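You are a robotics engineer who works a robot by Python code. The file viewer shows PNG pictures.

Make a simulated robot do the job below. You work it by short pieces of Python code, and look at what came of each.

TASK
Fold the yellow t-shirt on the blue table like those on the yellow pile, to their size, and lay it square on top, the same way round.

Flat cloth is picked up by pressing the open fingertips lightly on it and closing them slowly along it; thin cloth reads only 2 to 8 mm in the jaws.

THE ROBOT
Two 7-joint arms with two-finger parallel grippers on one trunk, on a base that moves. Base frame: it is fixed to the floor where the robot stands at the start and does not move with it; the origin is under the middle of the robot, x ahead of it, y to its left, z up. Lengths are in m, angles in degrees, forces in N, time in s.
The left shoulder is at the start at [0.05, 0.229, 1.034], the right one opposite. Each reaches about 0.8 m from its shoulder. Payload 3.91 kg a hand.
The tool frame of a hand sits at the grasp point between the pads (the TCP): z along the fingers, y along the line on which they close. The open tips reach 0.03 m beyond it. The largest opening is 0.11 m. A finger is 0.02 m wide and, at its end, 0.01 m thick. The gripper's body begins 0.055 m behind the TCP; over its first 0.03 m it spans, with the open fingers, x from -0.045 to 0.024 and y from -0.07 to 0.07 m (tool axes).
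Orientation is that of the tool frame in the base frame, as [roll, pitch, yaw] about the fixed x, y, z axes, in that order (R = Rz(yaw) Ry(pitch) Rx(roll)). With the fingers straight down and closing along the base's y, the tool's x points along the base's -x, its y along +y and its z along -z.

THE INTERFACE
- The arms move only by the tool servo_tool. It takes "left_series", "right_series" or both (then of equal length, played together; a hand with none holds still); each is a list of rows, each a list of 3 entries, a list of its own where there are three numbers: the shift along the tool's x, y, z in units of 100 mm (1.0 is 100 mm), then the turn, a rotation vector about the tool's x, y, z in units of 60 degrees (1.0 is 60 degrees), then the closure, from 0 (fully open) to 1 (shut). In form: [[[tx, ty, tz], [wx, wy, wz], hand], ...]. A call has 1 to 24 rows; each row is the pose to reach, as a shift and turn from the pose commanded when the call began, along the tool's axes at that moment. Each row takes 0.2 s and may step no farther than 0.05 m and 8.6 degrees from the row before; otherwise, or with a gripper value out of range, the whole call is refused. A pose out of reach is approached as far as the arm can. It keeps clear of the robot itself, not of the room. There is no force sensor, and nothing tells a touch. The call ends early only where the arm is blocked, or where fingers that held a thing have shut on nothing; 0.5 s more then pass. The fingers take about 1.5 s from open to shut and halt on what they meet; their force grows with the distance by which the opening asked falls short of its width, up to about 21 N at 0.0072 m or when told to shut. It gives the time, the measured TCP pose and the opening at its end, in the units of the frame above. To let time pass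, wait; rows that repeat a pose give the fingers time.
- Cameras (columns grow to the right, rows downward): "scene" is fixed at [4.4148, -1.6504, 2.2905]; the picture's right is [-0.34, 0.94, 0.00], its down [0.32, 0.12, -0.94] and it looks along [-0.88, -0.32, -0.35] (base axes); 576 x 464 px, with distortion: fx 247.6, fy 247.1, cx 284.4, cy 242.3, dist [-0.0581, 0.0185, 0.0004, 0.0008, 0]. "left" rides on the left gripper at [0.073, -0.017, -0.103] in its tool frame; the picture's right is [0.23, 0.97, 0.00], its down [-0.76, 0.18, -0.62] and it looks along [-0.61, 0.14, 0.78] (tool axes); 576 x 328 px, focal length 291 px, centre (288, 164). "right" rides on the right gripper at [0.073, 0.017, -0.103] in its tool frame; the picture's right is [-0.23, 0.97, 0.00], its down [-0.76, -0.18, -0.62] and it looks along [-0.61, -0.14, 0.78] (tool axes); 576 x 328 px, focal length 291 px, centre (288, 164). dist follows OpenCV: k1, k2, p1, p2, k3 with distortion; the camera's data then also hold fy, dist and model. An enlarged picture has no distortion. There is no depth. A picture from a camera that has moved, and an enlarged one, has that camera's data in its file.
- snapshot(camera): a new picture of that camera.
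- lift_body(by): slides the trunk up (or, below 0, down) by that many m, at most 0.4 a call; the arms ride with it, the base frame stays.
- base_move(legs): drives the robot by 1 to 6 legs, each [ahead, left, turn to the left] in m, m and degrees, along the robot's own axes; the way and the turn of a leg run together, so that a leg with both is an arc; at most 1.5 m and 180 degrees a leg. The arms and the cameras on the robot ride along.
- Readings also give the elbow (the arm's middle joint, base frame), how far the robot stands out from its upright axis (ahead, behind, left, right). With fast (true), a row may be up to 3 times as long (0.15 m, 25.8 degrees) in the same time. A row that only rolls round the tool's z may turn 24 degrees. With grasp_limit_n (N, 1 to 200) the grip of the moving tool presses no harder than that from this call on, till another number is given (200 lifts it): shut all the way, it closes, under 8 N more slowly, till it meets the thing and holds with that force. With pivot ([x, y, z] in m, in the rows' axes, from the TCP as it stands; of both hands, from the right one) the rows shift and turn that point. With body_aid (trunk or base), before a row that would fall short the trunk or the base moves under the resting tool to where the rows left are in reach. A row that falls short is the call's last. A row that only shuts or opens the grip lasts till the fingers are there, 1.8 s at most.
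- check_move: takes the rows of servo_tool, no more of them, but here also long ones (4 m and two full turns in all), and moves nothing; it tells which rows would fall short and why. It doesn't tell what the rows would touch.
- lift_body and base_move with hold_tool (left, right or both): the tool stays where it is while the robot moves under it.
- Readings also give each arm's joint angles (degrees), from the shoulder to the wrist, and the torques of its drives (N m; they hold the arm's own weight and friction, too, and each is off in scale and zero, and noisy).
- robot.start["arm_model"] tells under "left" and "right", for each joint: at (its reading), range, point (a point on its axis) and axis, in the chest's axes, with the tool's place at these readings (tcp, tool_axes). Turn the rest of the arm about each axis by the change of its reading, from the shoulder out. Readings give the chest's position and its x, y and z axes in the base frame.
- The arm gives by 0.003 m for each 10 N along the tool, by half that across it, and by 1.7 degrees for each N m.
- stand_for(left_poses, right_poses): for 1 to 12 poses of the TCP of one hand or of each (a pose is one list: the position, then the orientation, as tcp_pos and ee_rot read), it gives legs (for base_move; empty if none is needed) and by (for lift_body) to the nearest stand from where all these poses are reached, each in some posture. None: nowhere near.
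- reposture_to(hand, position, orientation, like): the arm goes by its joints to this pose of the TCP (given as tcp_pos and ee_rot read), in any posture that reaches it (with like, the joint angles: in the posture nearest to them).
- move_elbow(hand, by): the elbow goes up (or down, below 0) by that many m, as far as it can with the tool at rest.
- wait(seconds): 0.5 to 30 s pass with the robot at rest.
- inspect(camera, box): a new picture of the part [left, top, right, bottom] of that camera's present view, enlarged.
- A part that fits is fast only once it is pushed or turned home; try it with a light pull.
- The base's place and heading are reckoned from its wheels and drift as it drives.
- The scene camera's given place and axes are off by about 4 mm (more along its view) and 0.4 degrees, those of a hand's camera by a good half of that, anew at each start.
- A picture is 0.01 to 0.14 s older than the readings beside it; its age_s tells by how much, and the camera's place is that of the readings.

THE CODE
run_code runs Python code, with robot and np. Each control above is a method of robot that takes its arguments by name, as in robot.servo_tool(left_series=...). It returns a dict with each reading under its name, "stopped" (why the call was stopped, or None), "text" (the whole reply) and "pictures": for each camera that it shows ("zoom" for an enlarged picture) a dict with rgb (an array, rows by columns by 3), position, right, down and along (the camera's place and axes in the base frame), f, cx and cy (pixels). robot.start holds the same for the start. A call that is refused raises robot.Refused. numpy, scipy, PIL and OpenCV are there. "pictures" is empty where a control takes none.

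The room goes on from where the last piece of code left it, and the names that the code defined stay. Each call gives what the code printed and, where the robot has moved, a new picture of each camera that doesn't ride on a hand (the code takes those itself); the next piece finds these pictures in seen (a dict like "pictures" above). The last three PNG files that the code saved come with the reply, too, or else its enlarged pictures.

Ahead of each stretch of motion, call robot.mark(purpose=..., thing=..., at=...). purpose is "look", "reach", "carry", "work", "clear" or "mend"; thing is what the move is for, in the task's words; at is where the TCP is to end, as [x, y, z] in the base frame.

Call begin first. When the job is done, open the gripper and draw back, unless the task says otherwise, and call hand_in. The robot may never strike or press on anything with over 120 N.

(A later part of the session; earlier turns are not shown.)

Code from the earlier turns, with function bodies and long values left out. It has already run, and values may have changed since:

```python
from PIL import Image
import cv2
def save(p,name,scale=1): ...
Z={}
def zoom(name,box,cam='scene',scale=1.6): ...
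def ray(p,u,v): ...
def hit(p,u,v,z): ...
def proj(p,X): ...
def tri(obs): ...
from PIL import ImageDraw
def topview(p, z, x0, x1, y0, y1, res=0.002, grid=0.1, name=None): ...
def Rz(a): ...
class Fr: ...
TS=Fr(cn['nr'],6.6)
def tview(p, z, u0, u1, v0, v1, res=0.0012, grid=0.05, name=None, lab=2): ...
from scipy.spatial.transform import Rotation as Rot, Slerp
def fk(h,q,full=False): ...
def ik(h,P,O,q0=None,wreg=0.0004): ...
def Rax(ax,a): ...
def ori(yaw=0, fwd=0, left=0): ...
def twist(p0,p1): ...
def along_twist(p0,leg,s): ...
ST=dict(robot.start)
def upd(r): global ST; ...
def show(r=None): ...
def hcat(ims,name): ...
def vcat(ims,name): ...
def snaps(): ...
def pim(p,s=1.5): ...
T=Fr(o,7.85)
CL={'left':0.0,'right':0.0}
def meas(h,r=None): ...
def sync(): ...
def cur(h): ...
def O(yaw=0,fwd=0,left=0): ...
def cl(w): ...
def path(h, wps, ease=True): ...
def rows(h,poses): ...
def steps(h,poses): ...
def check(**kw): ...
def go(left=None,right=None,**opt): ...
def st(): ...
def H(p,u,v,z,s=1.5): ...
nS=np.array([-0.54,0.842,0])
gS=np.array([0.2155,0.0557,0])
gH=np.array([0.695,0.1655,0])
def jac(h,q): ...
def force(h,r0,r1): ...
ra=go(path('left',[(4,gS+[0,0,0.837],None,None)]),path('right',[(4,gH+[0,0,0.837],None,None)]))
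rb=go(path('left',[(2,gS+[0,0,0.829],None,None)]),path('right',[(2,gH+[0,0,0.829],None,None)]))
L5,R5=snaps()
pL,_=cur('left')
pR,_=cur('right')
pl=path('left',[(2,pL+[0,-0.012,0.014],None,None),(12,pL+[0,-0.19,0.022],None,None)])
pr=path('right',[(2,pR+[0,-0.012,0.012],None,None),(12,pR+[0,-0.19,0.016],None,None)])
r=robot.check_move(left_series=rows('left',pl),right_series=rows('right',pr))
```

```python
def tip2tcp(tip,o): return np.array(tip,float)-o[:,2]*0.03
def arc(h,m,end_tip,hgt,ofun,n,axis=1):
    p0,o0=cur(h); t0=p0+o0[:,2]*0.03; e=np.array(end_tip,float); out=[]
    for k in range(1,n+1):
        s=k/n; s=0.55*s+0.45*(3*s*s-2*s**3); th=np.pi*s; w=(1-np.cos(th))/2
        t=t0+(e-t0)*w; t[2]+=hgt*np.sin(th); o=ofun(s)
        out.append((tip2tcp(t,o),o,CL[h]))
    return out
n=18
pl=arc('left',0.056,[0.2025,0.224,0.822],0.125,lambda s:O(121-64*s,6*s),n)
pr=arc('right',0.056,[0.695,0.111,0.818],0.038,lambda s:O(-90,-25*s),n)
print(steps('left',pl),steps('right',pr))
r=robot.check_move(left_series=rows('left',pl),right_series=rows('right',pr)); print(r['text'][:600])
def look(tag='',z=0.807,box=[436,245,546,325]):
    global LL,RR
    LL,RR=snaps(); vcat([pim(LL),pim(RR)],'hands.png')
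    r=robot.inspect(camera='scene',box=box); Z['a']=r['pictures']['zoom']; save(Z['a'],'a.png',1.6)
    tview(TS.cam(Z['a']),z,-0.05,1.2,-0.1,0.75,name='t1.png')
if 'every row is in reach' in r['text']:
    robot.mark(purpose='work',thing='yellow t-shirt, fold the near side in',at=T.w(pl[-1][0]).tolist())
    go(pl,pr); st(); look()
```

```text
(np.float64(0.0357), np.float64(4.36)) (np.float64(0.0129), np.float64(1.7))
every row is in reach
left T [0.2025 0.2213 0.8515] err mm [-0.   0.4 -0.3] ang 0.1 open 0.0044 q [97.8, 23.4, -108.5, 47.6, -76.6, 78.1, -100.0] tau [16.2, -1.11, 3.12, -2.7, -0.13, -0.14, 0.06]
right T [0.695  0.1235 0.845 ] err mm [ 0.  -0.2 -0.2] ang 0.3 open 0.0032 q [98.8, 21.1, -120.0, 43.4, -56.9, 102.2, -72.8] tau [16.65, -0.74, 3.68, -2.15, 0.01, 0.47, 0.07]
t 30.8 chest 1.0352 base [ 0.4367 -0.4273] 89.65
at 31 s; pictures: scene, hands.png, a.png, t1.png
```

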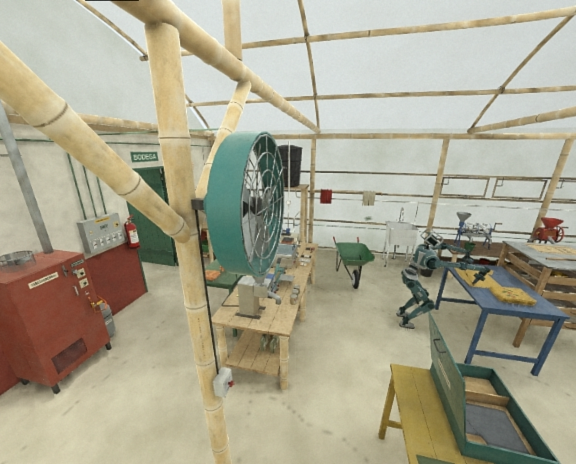

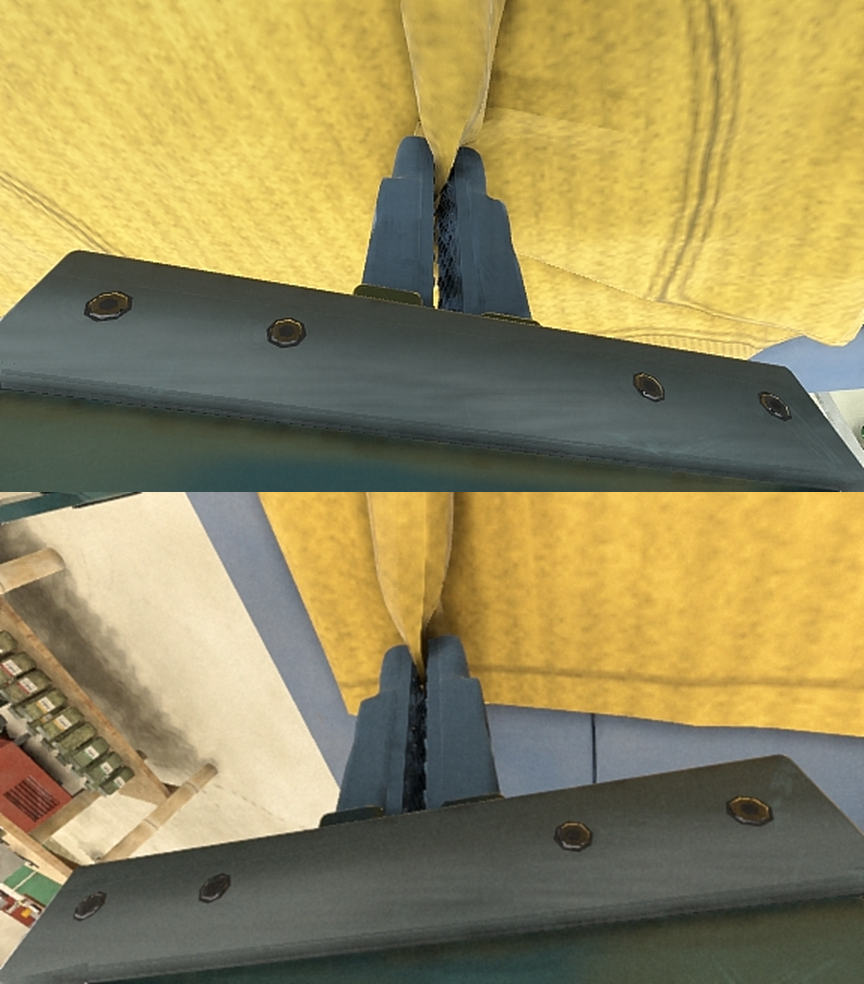

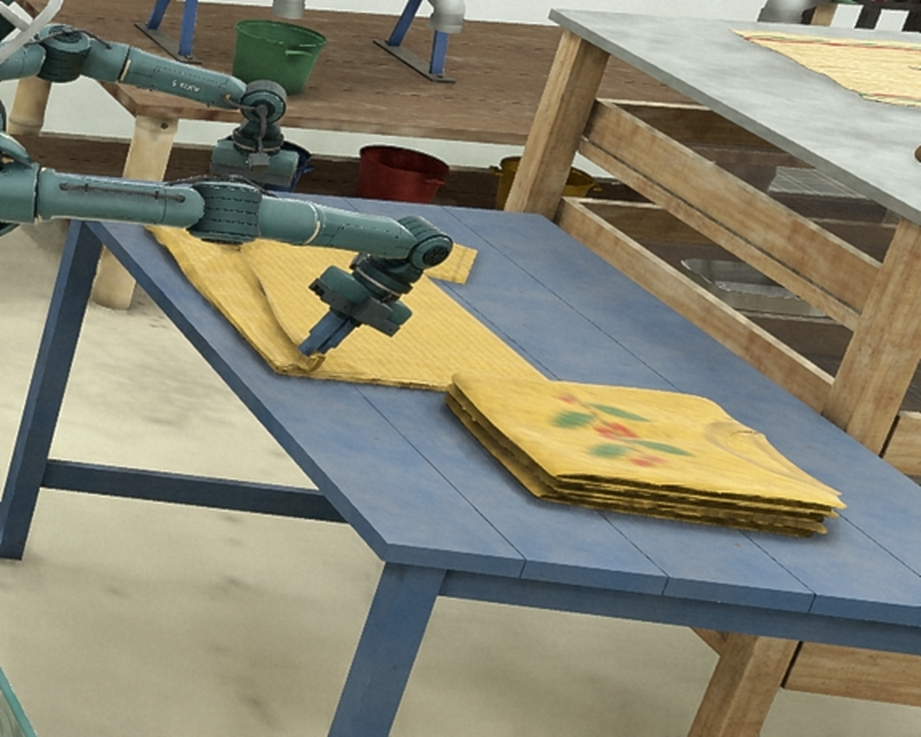

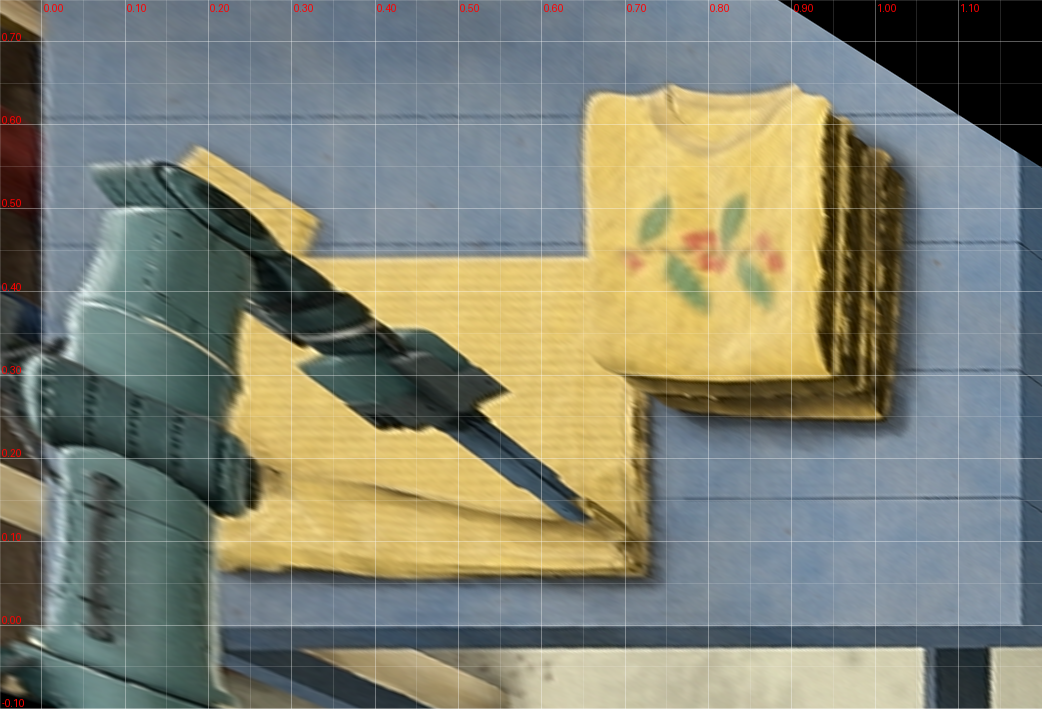

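```python
def release(h,dirv,o_end,w=0.06,n=6,lift=0.004,extra=0.0):
    p0,o0=cur(h); t0=p0+o0[:,2]*0.03; sl=Slerp([0,1],Rot.from_matrix([o0,o_end])); out=[]
    for k in range(1,n+1):
        s=k/n; o=sl(min(1,s*1.3)).as_matrix(); y=o[:,1]*np.sign(o[:,1]@np.array(dirv))
        t=t0+y*(w*s)/2+np.array(dirv)*extra*s+[0,0,lift*s]; out.append((tip2tcp(t,o),o,cl(w*s)))
    return out
pl=release('left',[0.54,0.842,0],O(57,10),w=0.06)
pr=release('right',[0,1,0],O(-90,0),w=0.06)
# carry on outward and up
for P,dv in ((pl,np.array([0.3,0.3,0])),(pr,np.array([0,1.0,0]))):
    p,o,c_=P[-1]
    for a_,b_ in ((0.012,0.003),(0.024,0.012),(0.032,0.035),(0.035,0.065)): P.append((p+dv*a_+[0,0,b_],o,c_))
print(steps('left',pl),steps('right',pr))
r=robot.check_move(left_series=rows('left',pl),right_series=rows('right',pr)); print(r['text'][:600])
if 'every row is in reach' in r['text']:
    robot.mark(purpose='clear',thing='yellow t-shirt, near side',at=T.w(pl[-1][0]).tolist())
    go(pl,pr); st(); look()
```

```text
(np.float64(0.03), np.float64(0.87)) (np.float64(0.0301), np.float64(5.42))
every row is in reach
left T [0.2298 0.2538 0.9248] err mm [ 0.4 -0.3 -0.1] ang 0.2 open 0.0605 q [101.5, 12.8, -106.0, 30.2, -75.9, 83.5, -106.0] tau [16.88, -0.46, 2.1, -1.99, -0.1, -0.29, 0.02]
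right T [0.695  0.1753 0.9174] err mm [ 0.  -0.7  0.4] ang 0.2 open 0.0595 q [110.4, 27.2, -118.7, 56.3, -64.4, 84.8, -67.1] tau [16.57, -1.91, 4.84, -2.26, -0.09, 0.03, 0.11]
t 33.6 chest 1.0342 base [ 0.4367 -0.4274] 89.65
at 34 s; pictures: scene, hands.png, a.png, t1.png
```

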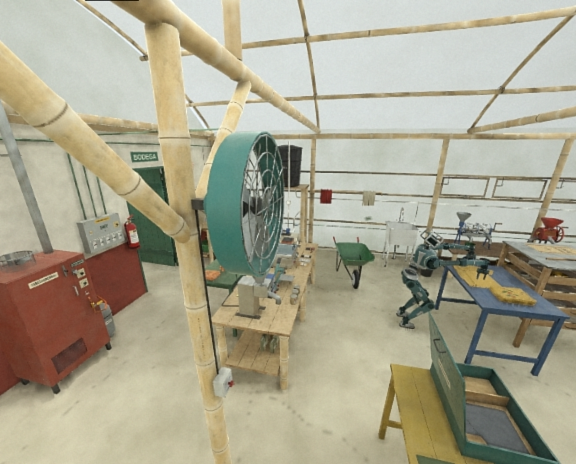

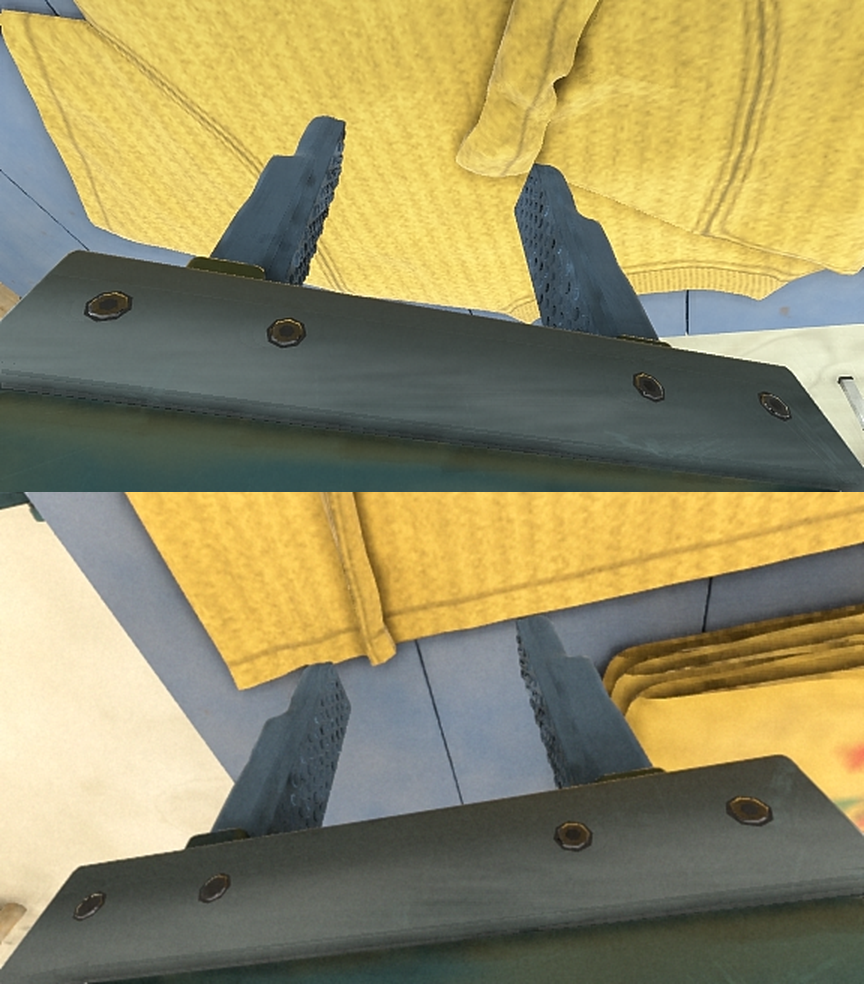

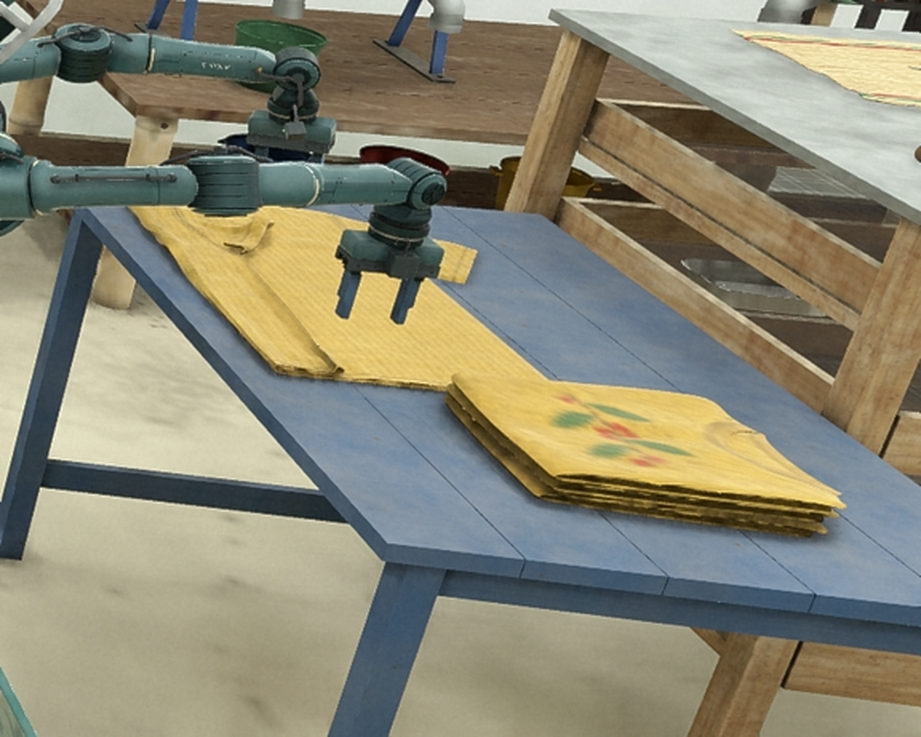

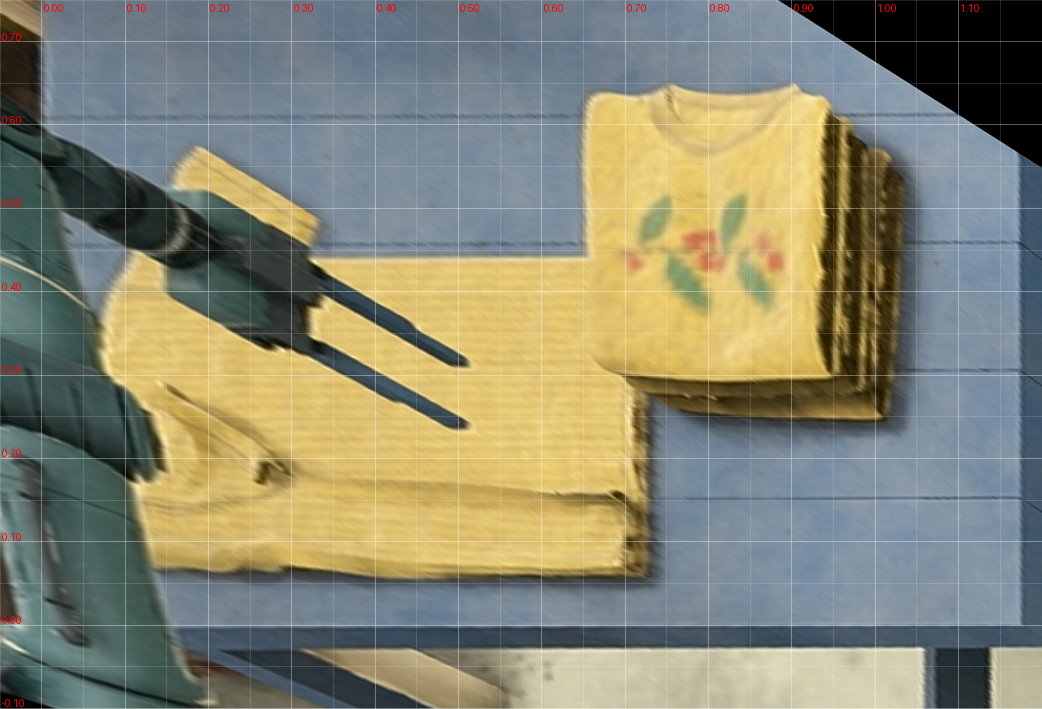

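```python
zoom('h',[270,0,450,130],cam='left')
zoom('i',[452,256,492,306])
A=tview(T.cam(LL),0.812,-0.05,0.4,0.0,0.65,res=0.0009);B=tview(T.cam(RR),0.806,0.55,0.95,-0.05,0.6,res=0.0009)
hcat([A,B],'t2.png')
```

```text
h {'position': array([ 0.8465, -0.3326,  1.021 ]), 'right': array([-0.2079, -0.9646, -0.1619]), 'down': array([-0.7483,  0.0503,  0.6614]), 'along': array([-0.6299,  0.2587, -0.7324]), 'f': 734.5, 'cx': 106.3, 'cy': 413.8, 'age_s': 0.045} (328, 576, 3)
i {'position': array([ 4.4148, -1.6504,  2.2905]), 'right': array([-0.3444,  0.9388,  0.    ]), 'down': array([ 0.3241,  0.1189, -0.9385]), 'along': array([-0.8811, -0.3232, -0.3452]), 'f': 2196.0, 'cx': -1423.8, 'cy': -124.1, 'age_s': 0.081} (461, 576, 3)
at 34 s; pictures: h.png, i.png, t2.png
```

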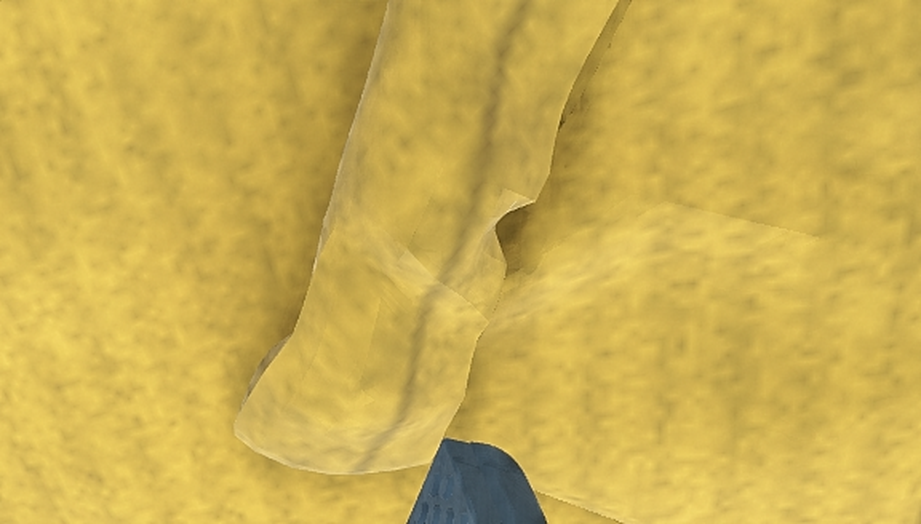

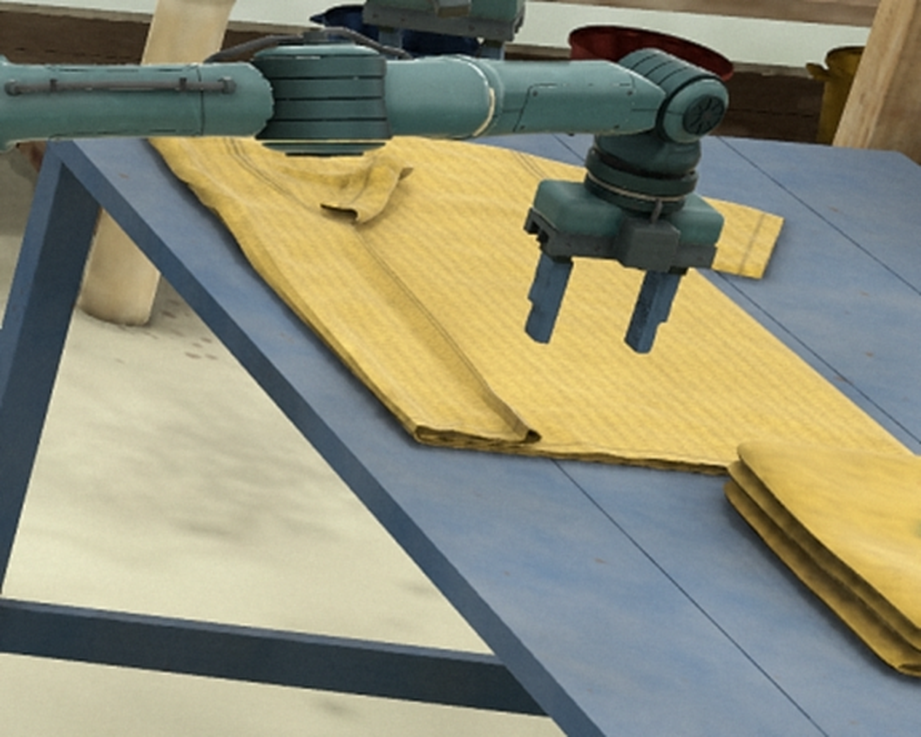

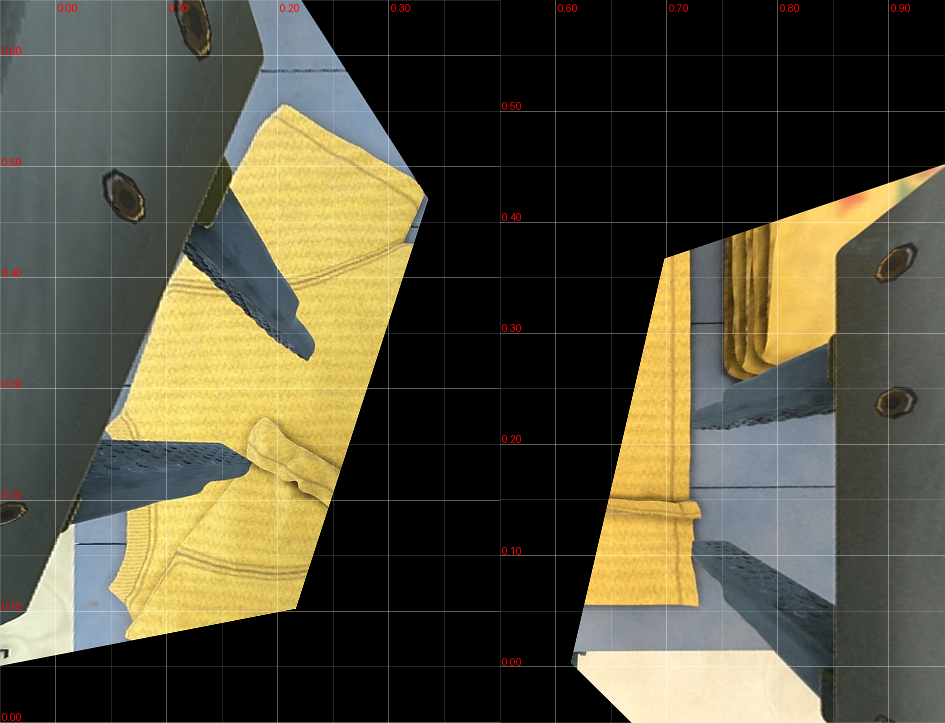

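```python
z=zoom('e',[388,222,478,332])
# side view in the robot's mid-plane
bx,by,bh=ST['robot x, y, heading']; RB=Fr((bx,by),bh); p=RB.cam(z)
def sview(p,y,res=0.0015):
    xs=np.arange(-0.4,0.6,res); zs=np.arange(1.45,0,-res); X,Zz=np.meshgrid(xs,zs)
    P=np.stack([X,np.full_like(X,y),Zz],-1); uv=proj(p,P).astype(np.float32)
    I=Image.fromarray(cv2.remap(np.asarray(p['rgb']).astype(np.uint8),uv[...,0]-.5,uv[...,1]-.5,cv2.INTER_CUBIC)); dr=ImageDraw.Draw(I,'RGBA')
    for k in range(-4,7): c_=(k*0.1+0.4)/res; dr.line([(c_,0),(c_,I.height)],fill=(255,255,255,90)); dr.text((c_+2,2),f'{k*.1:.1f}',fill='red')
    for k in range(0,15): r_=(1.45-k*.1)/res; dr.line([(0,r_),(I.width,r_)],fill=(255,255,255,90)); dr.text((2,r_-11),f'{k*.1:.1f}',fill='red')
    return I
hcat([sview(p,0.0),sview(p,-0.13)],'t2.png')
print(T.t(LL['position']))
print('far sleeve tip',H(LL,91,225,0.802),'lower',H(LL,1,13,0.802),'armpit',H(LL,78,16,0.802))
print('cuff',[H(LL,u,v,0.82) for u,v in [(457,160),(525,175),(555,85),(598,0),(513,0)]])
```

```text
e {'position': array([ 4.4148, -1.6504,  2.2905]), 'right': array([-0.3444,  0.9388,  0.    ]), 'down': array([ 0.3241,  0.1189, -0.9385]), 'along': array([-0.8811, -0.3232, -0.3452]), 'f': 1002.4, 'cx': -328.4, 'cy': 84.9, 'age_s': 0.081} (461, 576, 3)
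[0.3003 0.2113 1.021 ]
far sleeve tip [0.2009 0.575  0.802 ] lower [0.3327 0.4897 0.802 ] armpit [0.3169 0.4452 0.802 ]
cuff [array([0.1935, 0.2711, 0.82  ]), array([0.1759, 0.2389, 0.82  ]), array([0.2191, 0.2163, 0.82  ]), array([0.2481, 0.1948, 0.82  ]), array([0.2583, 0.2263, 0.82  ])]
at 34 s; pictures: e.png, t2.png
```

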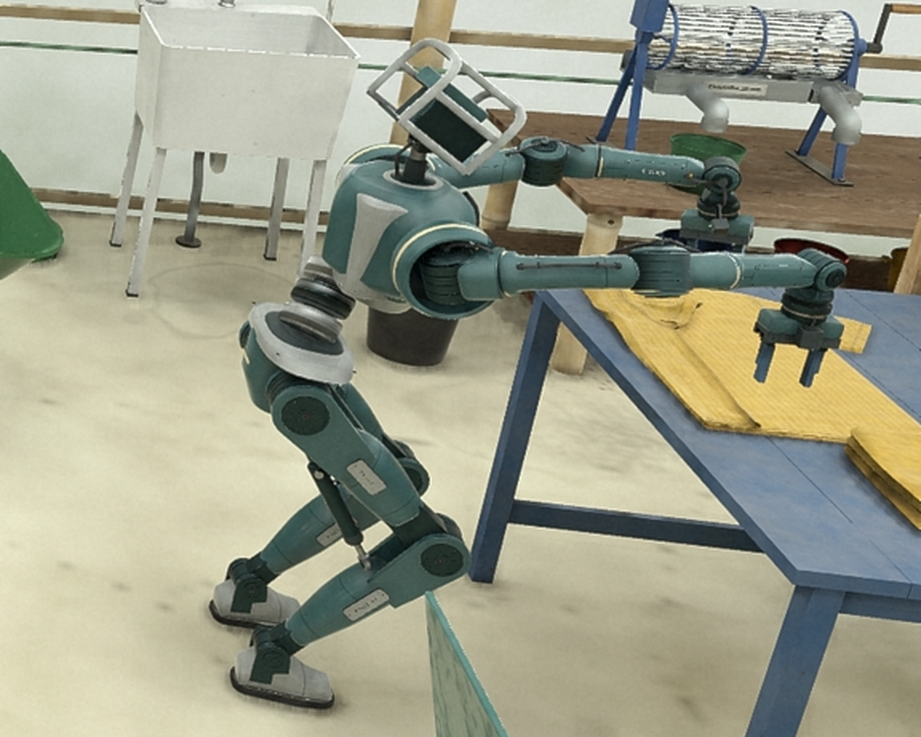

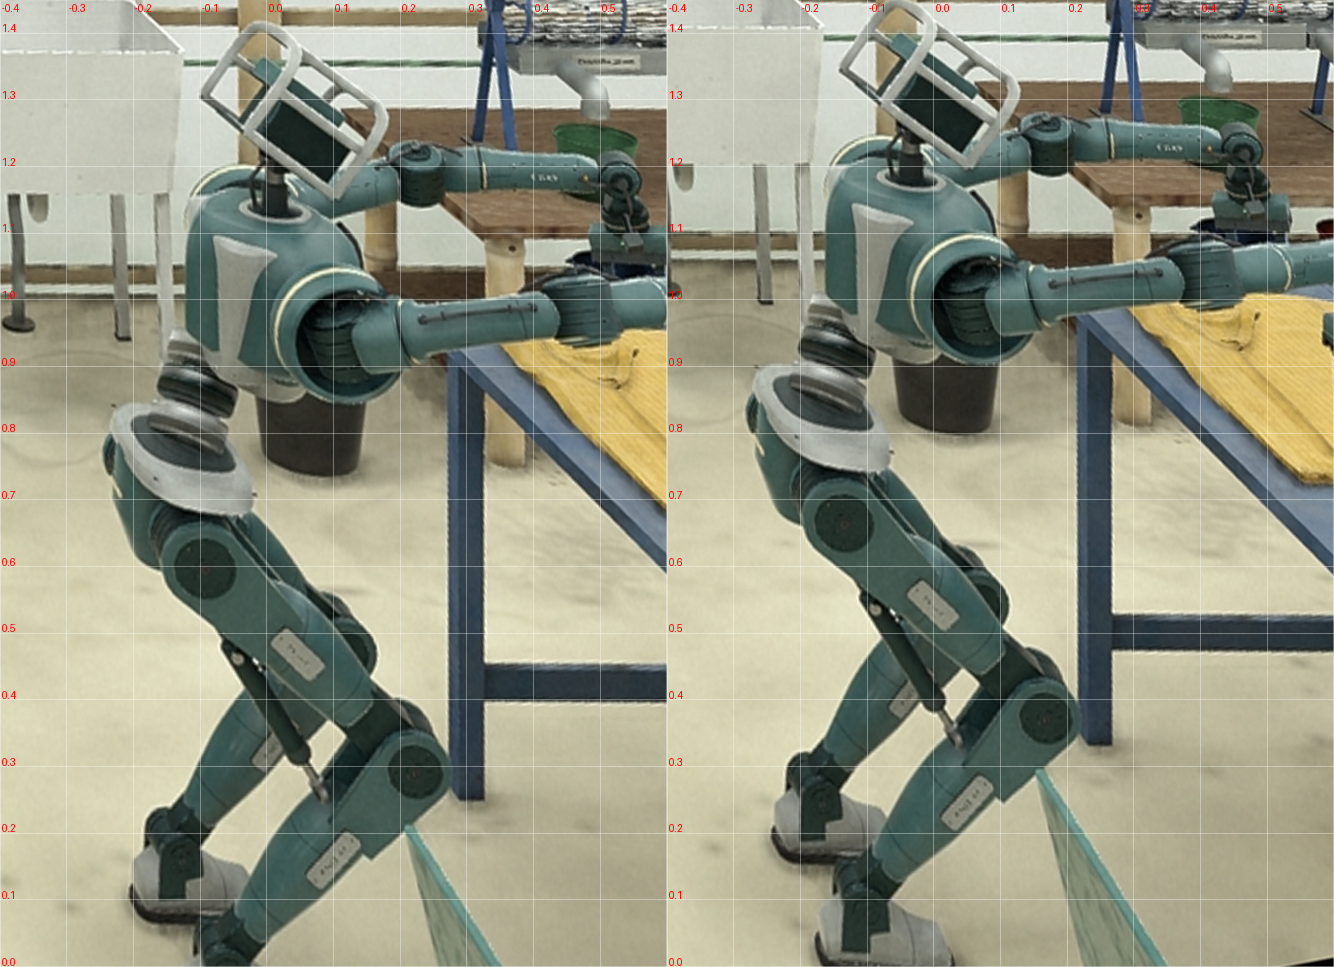

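```python
dS=np.array([0.54,0.842,0]); 
def lean(o,dirv,a):  # lean the fingers toward dirv (table frame) by a degrees
    dirv=np.array(dirv,float); return Rax(np.cross([0,0,-1.],dirv),a)@o
def finger_tcp(pt,o,w,dirv):  # TCP so that the trailing finger's inner tip edge is at pt
    y=o[:,1]*np.sign(o[:,1]@np.array(dirv)); return np.array(pt,float)+y*w/2-o[:,2]*0.03
o1=lean(O(57),dS,20); o2=lean(O(57),dS,30)
a0=np.array([0.212,0.162,0]); 
pl=path('left',[(4,finger_tcp(a0+[0,0,0.842],o1,0.06,dS),o1,None),(6,finger_tcp(a0+dS*0.012+[0,0,0.821],o1,0.06,dS),o1,None),
  (13,finger_tcp(a0+dS*0.125+[0,0,0.821],o2,0.06,dS),o2,None),(17,[0.235,0.235,0.90],o1,None)])
print(steps('left',pl),[np.round(p+o[:,2]*0.03-o[:,1]*np.sign(o[:,1]@dS)*0.03,3) for p,o,c_ in pl])
r=robot.check_move(left_series=rows('left',pl)); print(r['text'][:600])
if 'every row is in reach' in r['text']:
    robot.mark(purpose='work',thing='yellow t-shirt, smooth the sleeve cuff',at=T.w(pl[12][0]).tolist())
    go(pl); st(); look()
```

```text
(np.float64(0.0304), np.float64(3.19)) [array([0.213, 0.224, 0.885]), array([0.212, 0.198, 0.872]), array([0.211, 0.173, 0.856]), array([0.212, 0.162, 0.842]), array([0.214, 0.165, 0.829]), array([0.218, 0.172, 0.821]), array([0.225, 0.183, 0.821]), array([0.235, 0.198, 0.82 ]), array([0.247, 0.216, 0.82 ]), array([0.258, 0.234, 0.82 ]), array([0.269, 0.251, 0.82 ]), array([0.276, 0.262, 0.821]), array([0.279, 0.267, 0.821]), array([0.271, 0.259, 0.828]), array([0.252, 0.244, 0.842]), array([0.234, 0.228, 0.855]), array([0.225, 0.22 , 0.862])]
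every row is in reach
left T [0.2351 0.2348 0.9003] err mm [ 0.1 -0.2  0.3] ang 0.2 open 0.0605 q [101.0, 28.9, -103.6, 57.3, -75.8, 68.3, -95.7] tau [15.22, -1.42, 3.98, -1.97, 0.12, -0.28, 0.03]
right T [0.6951 0.1754 0.9172] err mm [ 0.1 -0.6  0.2] ang 0.2 open 0.0595 q [110.4, 27.2, -118.7, 56.3, -64.4, 84.8, -67.1] tau [16.53, -1.48, 4.74, -2.46, -0.03, 0.06, 0.09]
t 37.5 chest 1.0343 base [ 0.4367 -0.4274] 89.65
at 37 s; pictures: scene, hands.png, a.png, t1.png
```

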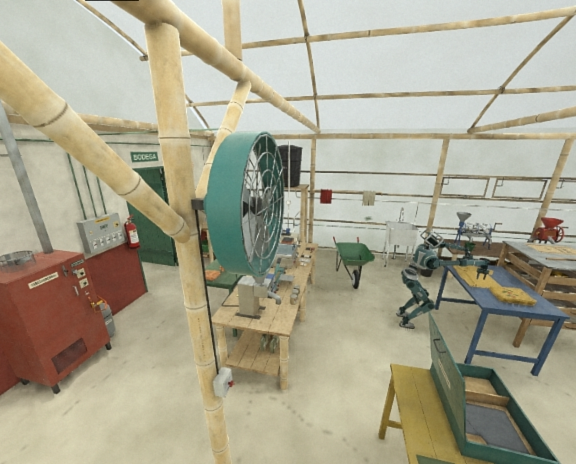

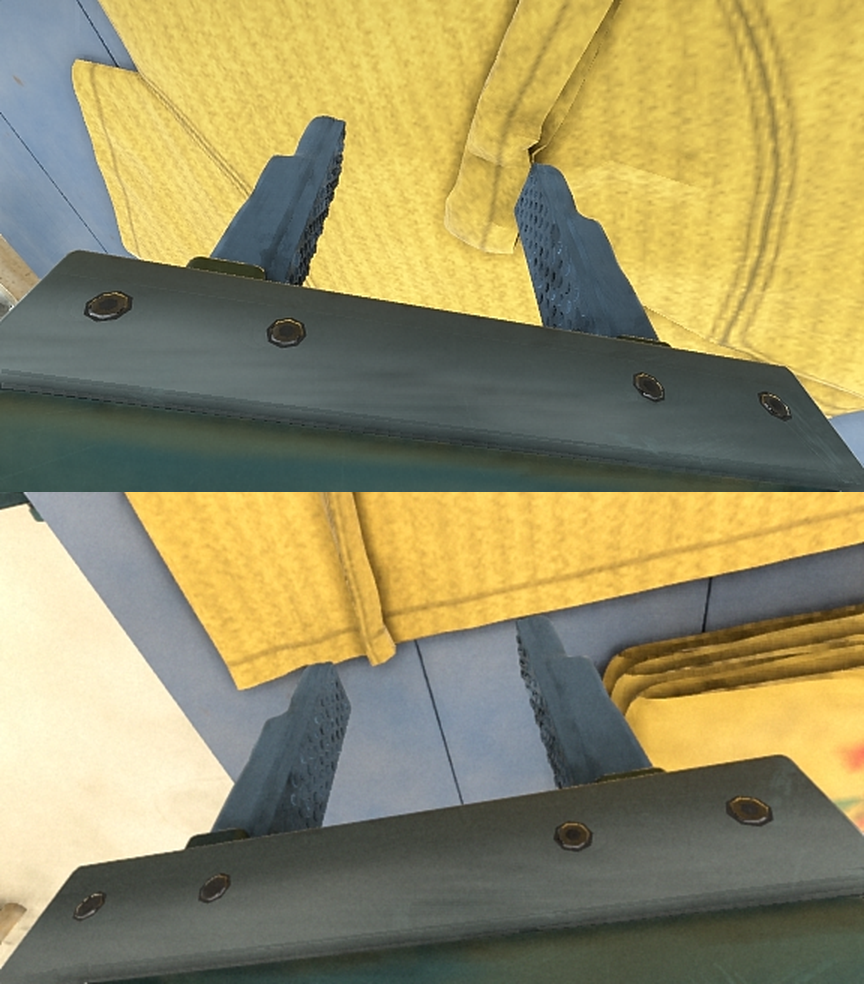

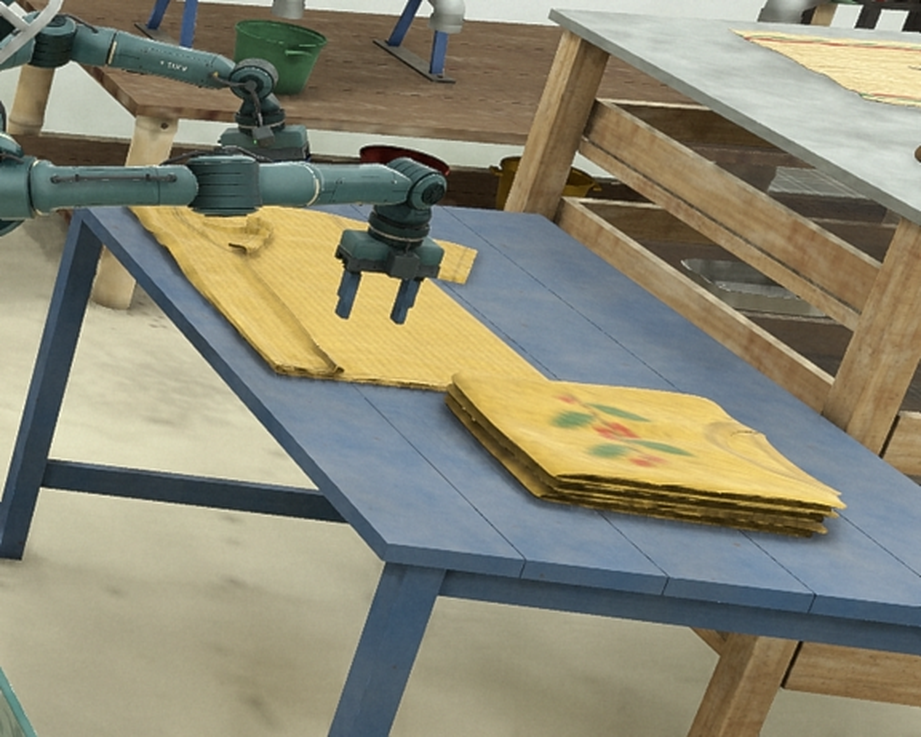

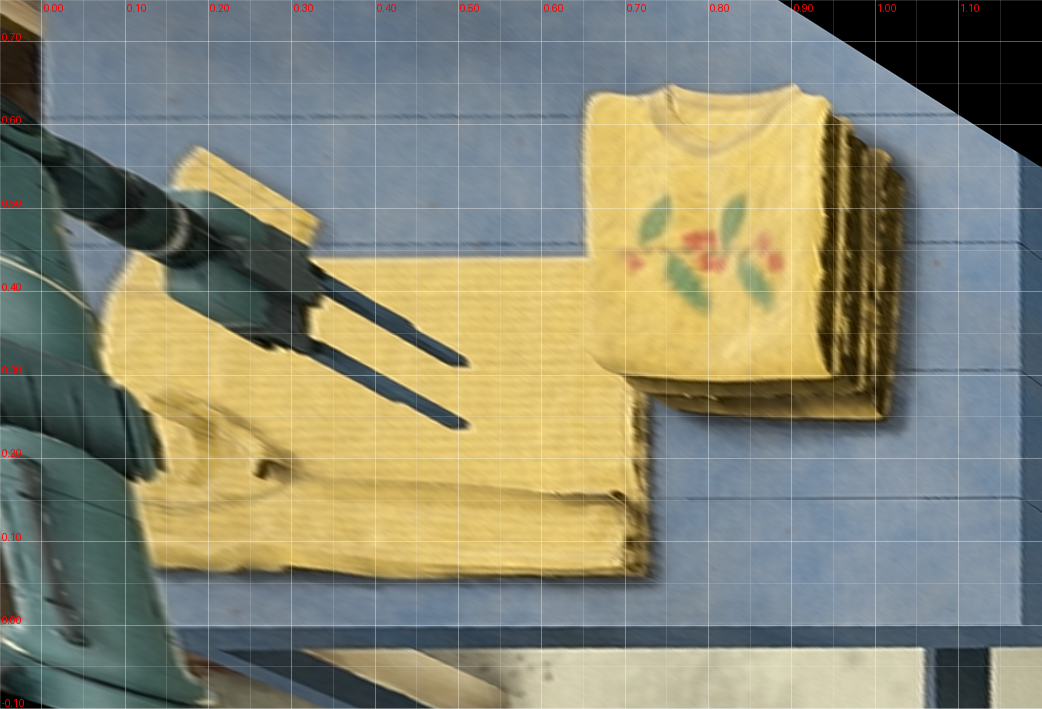

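```python
robot.mark(purpose='reach',thing='yellow t-shirt, far sleeve and hem corner',at=T.w([0.23,0.53,0.83]).tolist())
r=upd(robot.base_move(legs=[[0.305,0.0,0.0]])); sync(); print(r['stopped']); st()
L7,R7=snaps(); vcat([pim(L7),pim(R7)],'hands.png')
A=tview(T.cam(L7),0.800,0.0,0.4,0.3,0.8,res=0.0008);B=tview(T.cam(R7),0.800,0.55,0.95,0.2,0.7,res=0.0008)
hcat([A,B],'t2.png')
```

```text
None
left T [0.2364 0.5352 0.9001] err mm [0. 0. 0.] ang 0.0 open 0.0605 q [100.9, 28.8, -103.6, 57.2, -75.8, 68.3, -95.7] tau [15.93, -0.68, 4.17, -1.97, 0.01, -0.36, 0.0]
right T [0.6961 0.4767 0.9169] err mm [0. 0. 0.] ang 0.0 open 0.0595 q [110.3, 26.9, -118.7, 55.7, -64.3, 85.2, -67.4] tau [16.5, -0.85, 4.65, -2.44, -0.06, 0.01, 0.09]
t 39.7 chest 1.0343 base [ 0.4453 -0.122 ] 89.85000000000001
at 40 s; pictures: scene, hands.png, t2.png
```

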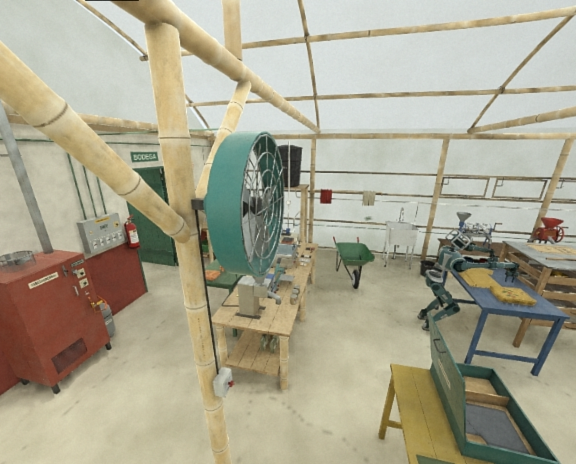

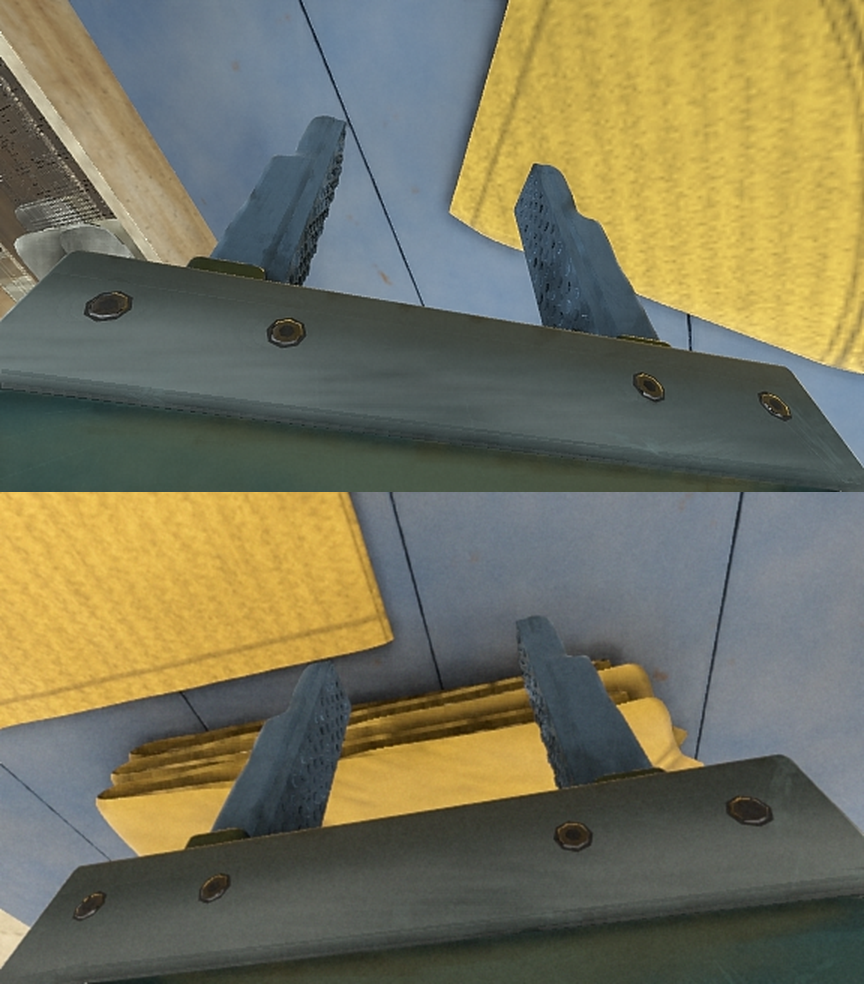

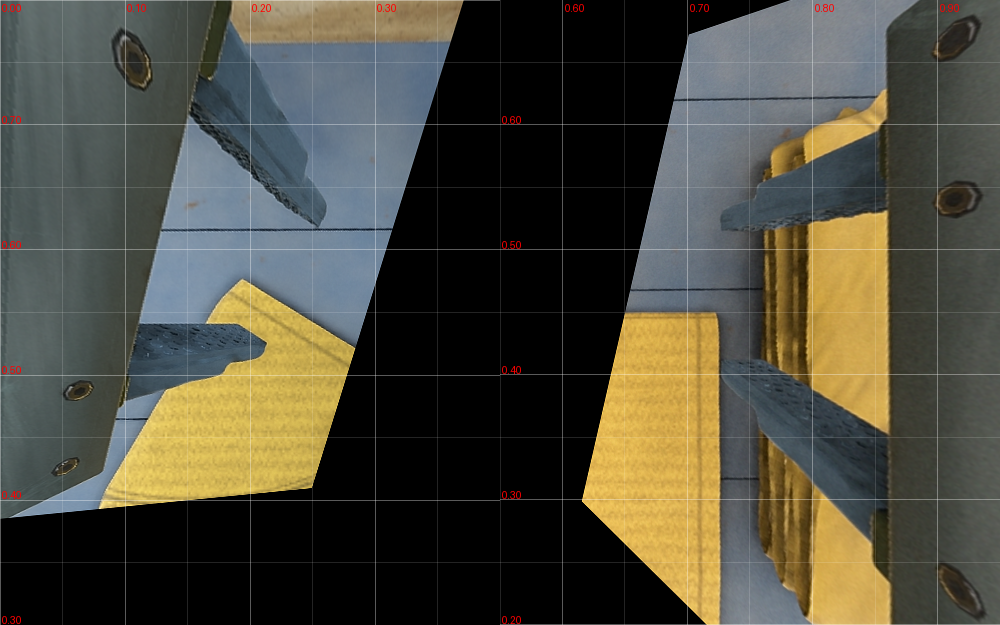

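```python
r=robot.snapshot(camera='left'); print(r['text'][:900]); print(r.keys())
print(ST['text'])
print('hem corner',H(R7,394,639-492,0.802),'side',H(R7,349,0,0.802),'hem',H(R7,0,728-492,0.802))
print('sleeve tip',H(L7,450,212,0.802),'cuff',H(L7,508,0,0.802))
print('planks R',H(R7,391,0,0.798),H(R7,441,688-492,0.798),H(R7,741,0,0.798),H(R7,181,693-492,0.798),H(R7,0,765-492,0.798))
print('planks L',H(L7,300,0,0.799),H(L7,423,305,0.799),H(L7,690,330,0.799))
```

```text
taken
dict_keys(['stopped', 'text', 'taken', 'pictures'])
t: 39.7
left_tcp_pos: [0.7389, -0.0205, 0.9001]
left_ee_rot: [-159.9, 0.3, -24.9]
left_opening: 0.0605
left_joint angles: [100.9, 28.8, -103.6, 57.2, -75.8, 68.3, -95.7]
left_joint torques: [15.93, -0.68, 4.17, -1.97, 0.01, -0.36, 0.0]
left_elbow: [0.6299, -0.3691, 1.0831]
right_tcp_pos: [1.2023, -0.0157, 0.9169]
right_ee_rot: [-179.9, 0.0, -172.0]
right_opening: 0.0595
right_joint angles: [110.3, 26.9, -118.7, 55.7, -64.3, 85.2, -67.4]
right_joint torques: [16.5, -0.85, 4.65, -2.44, -0.06, 0.01, 0.09]
right_elbow: [1.339, -0.2819, 1.124]
trunk travel left (down, up): [-0.254, 0.249]
robot x, y, heading: [1.0356, -0.643, 97.7]
stands out: [0.7, 0.3, 0.43, 0.42]
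chest position: [1.0308, -0.646, 1.0343]
chest axes: [[-0.1305, 0.9914, -0.0002], [-0.9914, -0.1305, 0.0], [0.0, 0.0002, 1.0]]
hem corner [0.7216 0.4503 0.802 ] side [0.6498 0.4504 0.802 ] hem [0.7247 0.1928 0.802 ]
sleeve tip [0.195  0.5753 0.802 ] cuff [0.2845 0.5214 0.802 ]
planks R [0.6545 0.4679 0.798 ] [0.76  0.468 0.798] [0.6895 0.6204 0.798 ] [0.7287 0.3152 0.798 ] [0.7531 0.161  0.798 ]
planks L [0.3141 0.6172 0.799 ] [0.1293 0.6165 0.799 ] [0.1066 0.4644 0.799 ]
at 40 s; pictures: none, as the robot has not moved
```

```python
dS=np.array([0.516,0.857,0]); gS=np.array([0.218,0.5367,0]); gH=np.array([0.694,0.431,0])
oS=lean(O(59),[-0.857,0.516,0],3)
pl=path('left',[(5,tip2tcp(gS+[0,0,0.822],oS),oS,cl(0.048)),(8,tip2tcp(gS+[0,0,0.7995],oS),oS,None)])
pr=path('right',[(5,gH+[0,0,0.852],O(-90),cl(0.045)),(8,gH+[0,0,0.828],None,None)])
print(steps('left',pl),steps('right',pr))
r=robot.check_move(left_series=rows('left',pl),right_series=rows('right',pr)); print(r['text'][:600])
if 'every row is in reach' in r['text']:
    go(pl,pr); st()
    zoom('h',[180,50,400,170],cam='left')
    zoom('i',[180,50,400,170],cam='right')
```

```text
(np.float64(0.0133), np.float64(4.08)) (np.float64(0.0216), np.float64(0.04))
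every row is in reach
left T [0.2191 0.5358 0.8296] err mm [-0.3 -0.1  0.1] ang 0.2 open 0.0484 q [92.5, 10.8, -108.2, 25.6, -75.8, 83.8, -107.0] tau [16.52, -0.89, 1.46, -2.71, -0.04, -0.11, 0.05]
right T [0.6944 0.4318 0.8278] err mm [ 0.4  0.8 -0.2] ang 0.0 open 0.0445 q [106.4, 35.2, -121.5, 75.1, -70.7, 73.1, -57.1] tau [14.99, -1.42, 5.47, -1.91, 0.0, 0.08, 0.09]
t 41.7 chest 1.0344 base [ 0.4399 -0.1248] 89.75
h {'position': array([ 0.8   , -0.0372,  0.928 ]), 'right': array([-0.1778, -0.984 , -0.0105]), 'down': array([-0.7394,  0.1266,  0.6613]), 'along': array([-0.6494,  0.1253, -0.75  ]), 'f': 762.2, 'cx': 282.8, 'cy': 305.4, 'age_s': 0.027} (328, 576, 3)
i {'position': array([ 1.1323, -0.053 ,  0.9303]), 'right': array([ 0.0907,  0.9959, -0.0013]), 'down': array([ 0.778 , -0.07  ,  0.6244]), 'along': array([ 0.6217, -0.0576, -0.7812]), 'f': 762.2, 'cx': 282.8, 'cy': 305.4, 'age_s': 0.027} (328, 576, 3)
at 42 s; pictures: scene, h.png, i.png
```

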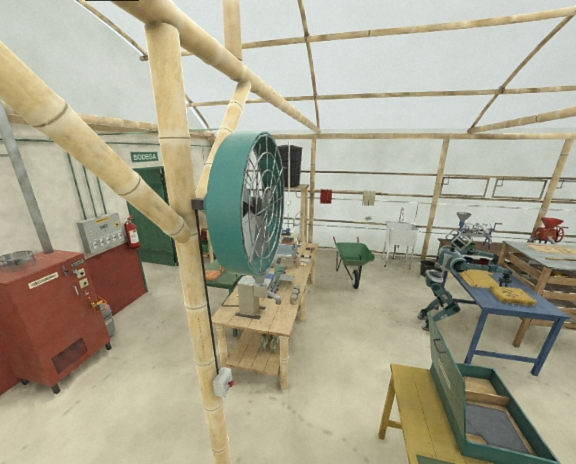

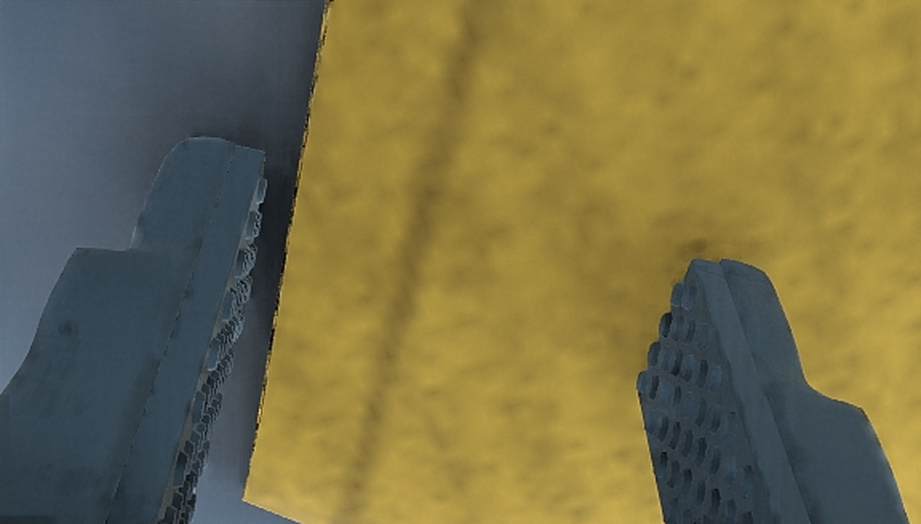

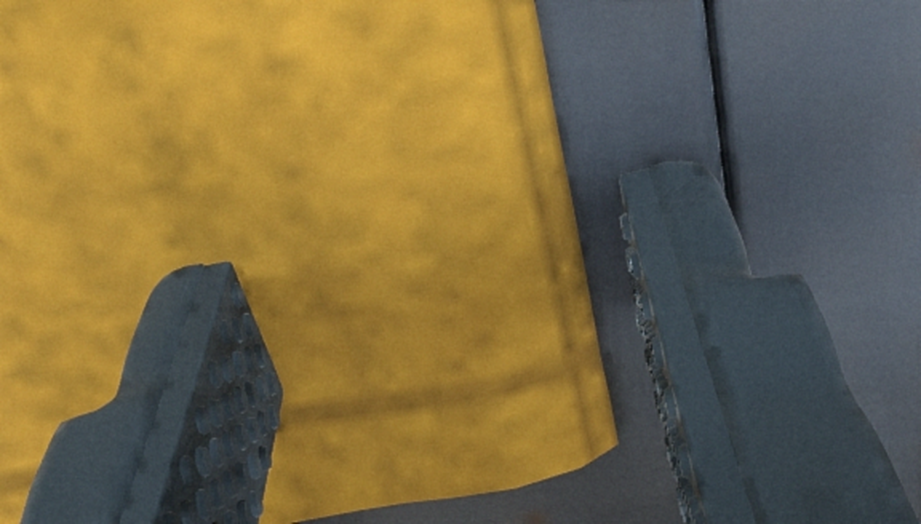

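```python
pL,_=cur('left');pR,_=cur('right')
robot.mark(purpose='work',thing='yellow t-shirt, pinch far sleeve and hem corner',at=T.w(pL-dS*0.022).tolist())
pl=path('left',[(1,pL-dS*0.002+[0,0,-0.002],None,None),(9,pL-dS*0.022+[0,0,-0.002],None,1.0),(11,None,None,1.0)],ease=False)
pr=path('right',[(1,pR+[0,-0.003,-0.002],None,None),(9,pR+[0,-0.022,-0.002],None,1.0),(11,None,None,1.0)],ease=False)
go(pl,pr); st()
zoom('h',[180,30,400,170],cam='left')
zoom('i',[180,30,400,170],cam='right')
```

```text
left T [0.2086 0.5178 0.8287] err mm [0.6 0.8 1.2] ang 0.3 open 0.0055 q [94.8, 18.7, -108.9, 40.7, -76.8, 81.9, -100.0] tau [15.09, -0.64, 2.3, -2.47, -0.07, 0.16, 0.0]
right T [0.6943 0.4096 0.8273] err mm [0.3 0.6 1.3] ang 0.2 open 0.0064 q [109.0, 38.0, -123.6, 82.1, -71.2, 71.5, -53.8] tau [12.88, -1.71, 4.79, -1.68, 0.01, 0.25, 0.07]
t 44.0 chest 1.0343 base [ 0.4399 -0.1248] 89.75
h {'position': array([ 0.7924, -0.0559,  0.9269]), 'right': array([-0.1707, -0.9853, -0.009 ]), 'down': array([-0.7388,  0.1219,  0.6628]), 'along': array([-0.652 ,  0.1197, -0.7487]), 'f': 682.1, 'cx': 283.3, 'cy': 313.9, 'age_s': 0.027} (328, 576, 3)
i {'position': array([ 1.1355, -0.075 ,  0.9299]), 'right': array([ 0.0912,  0.9959, -0.0028]), 'down': array([ 0.7796, -0.0697,  0.6223]), 'along': array([ 0.6195, -0.0591, -0.7828]), 'f': 682.1, 'cx': 283.3, 'cy': 313.9, 'age_s': 0.027} (328, 576, 3)
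at 44 s; pictures: scene, h.png, i.png
```

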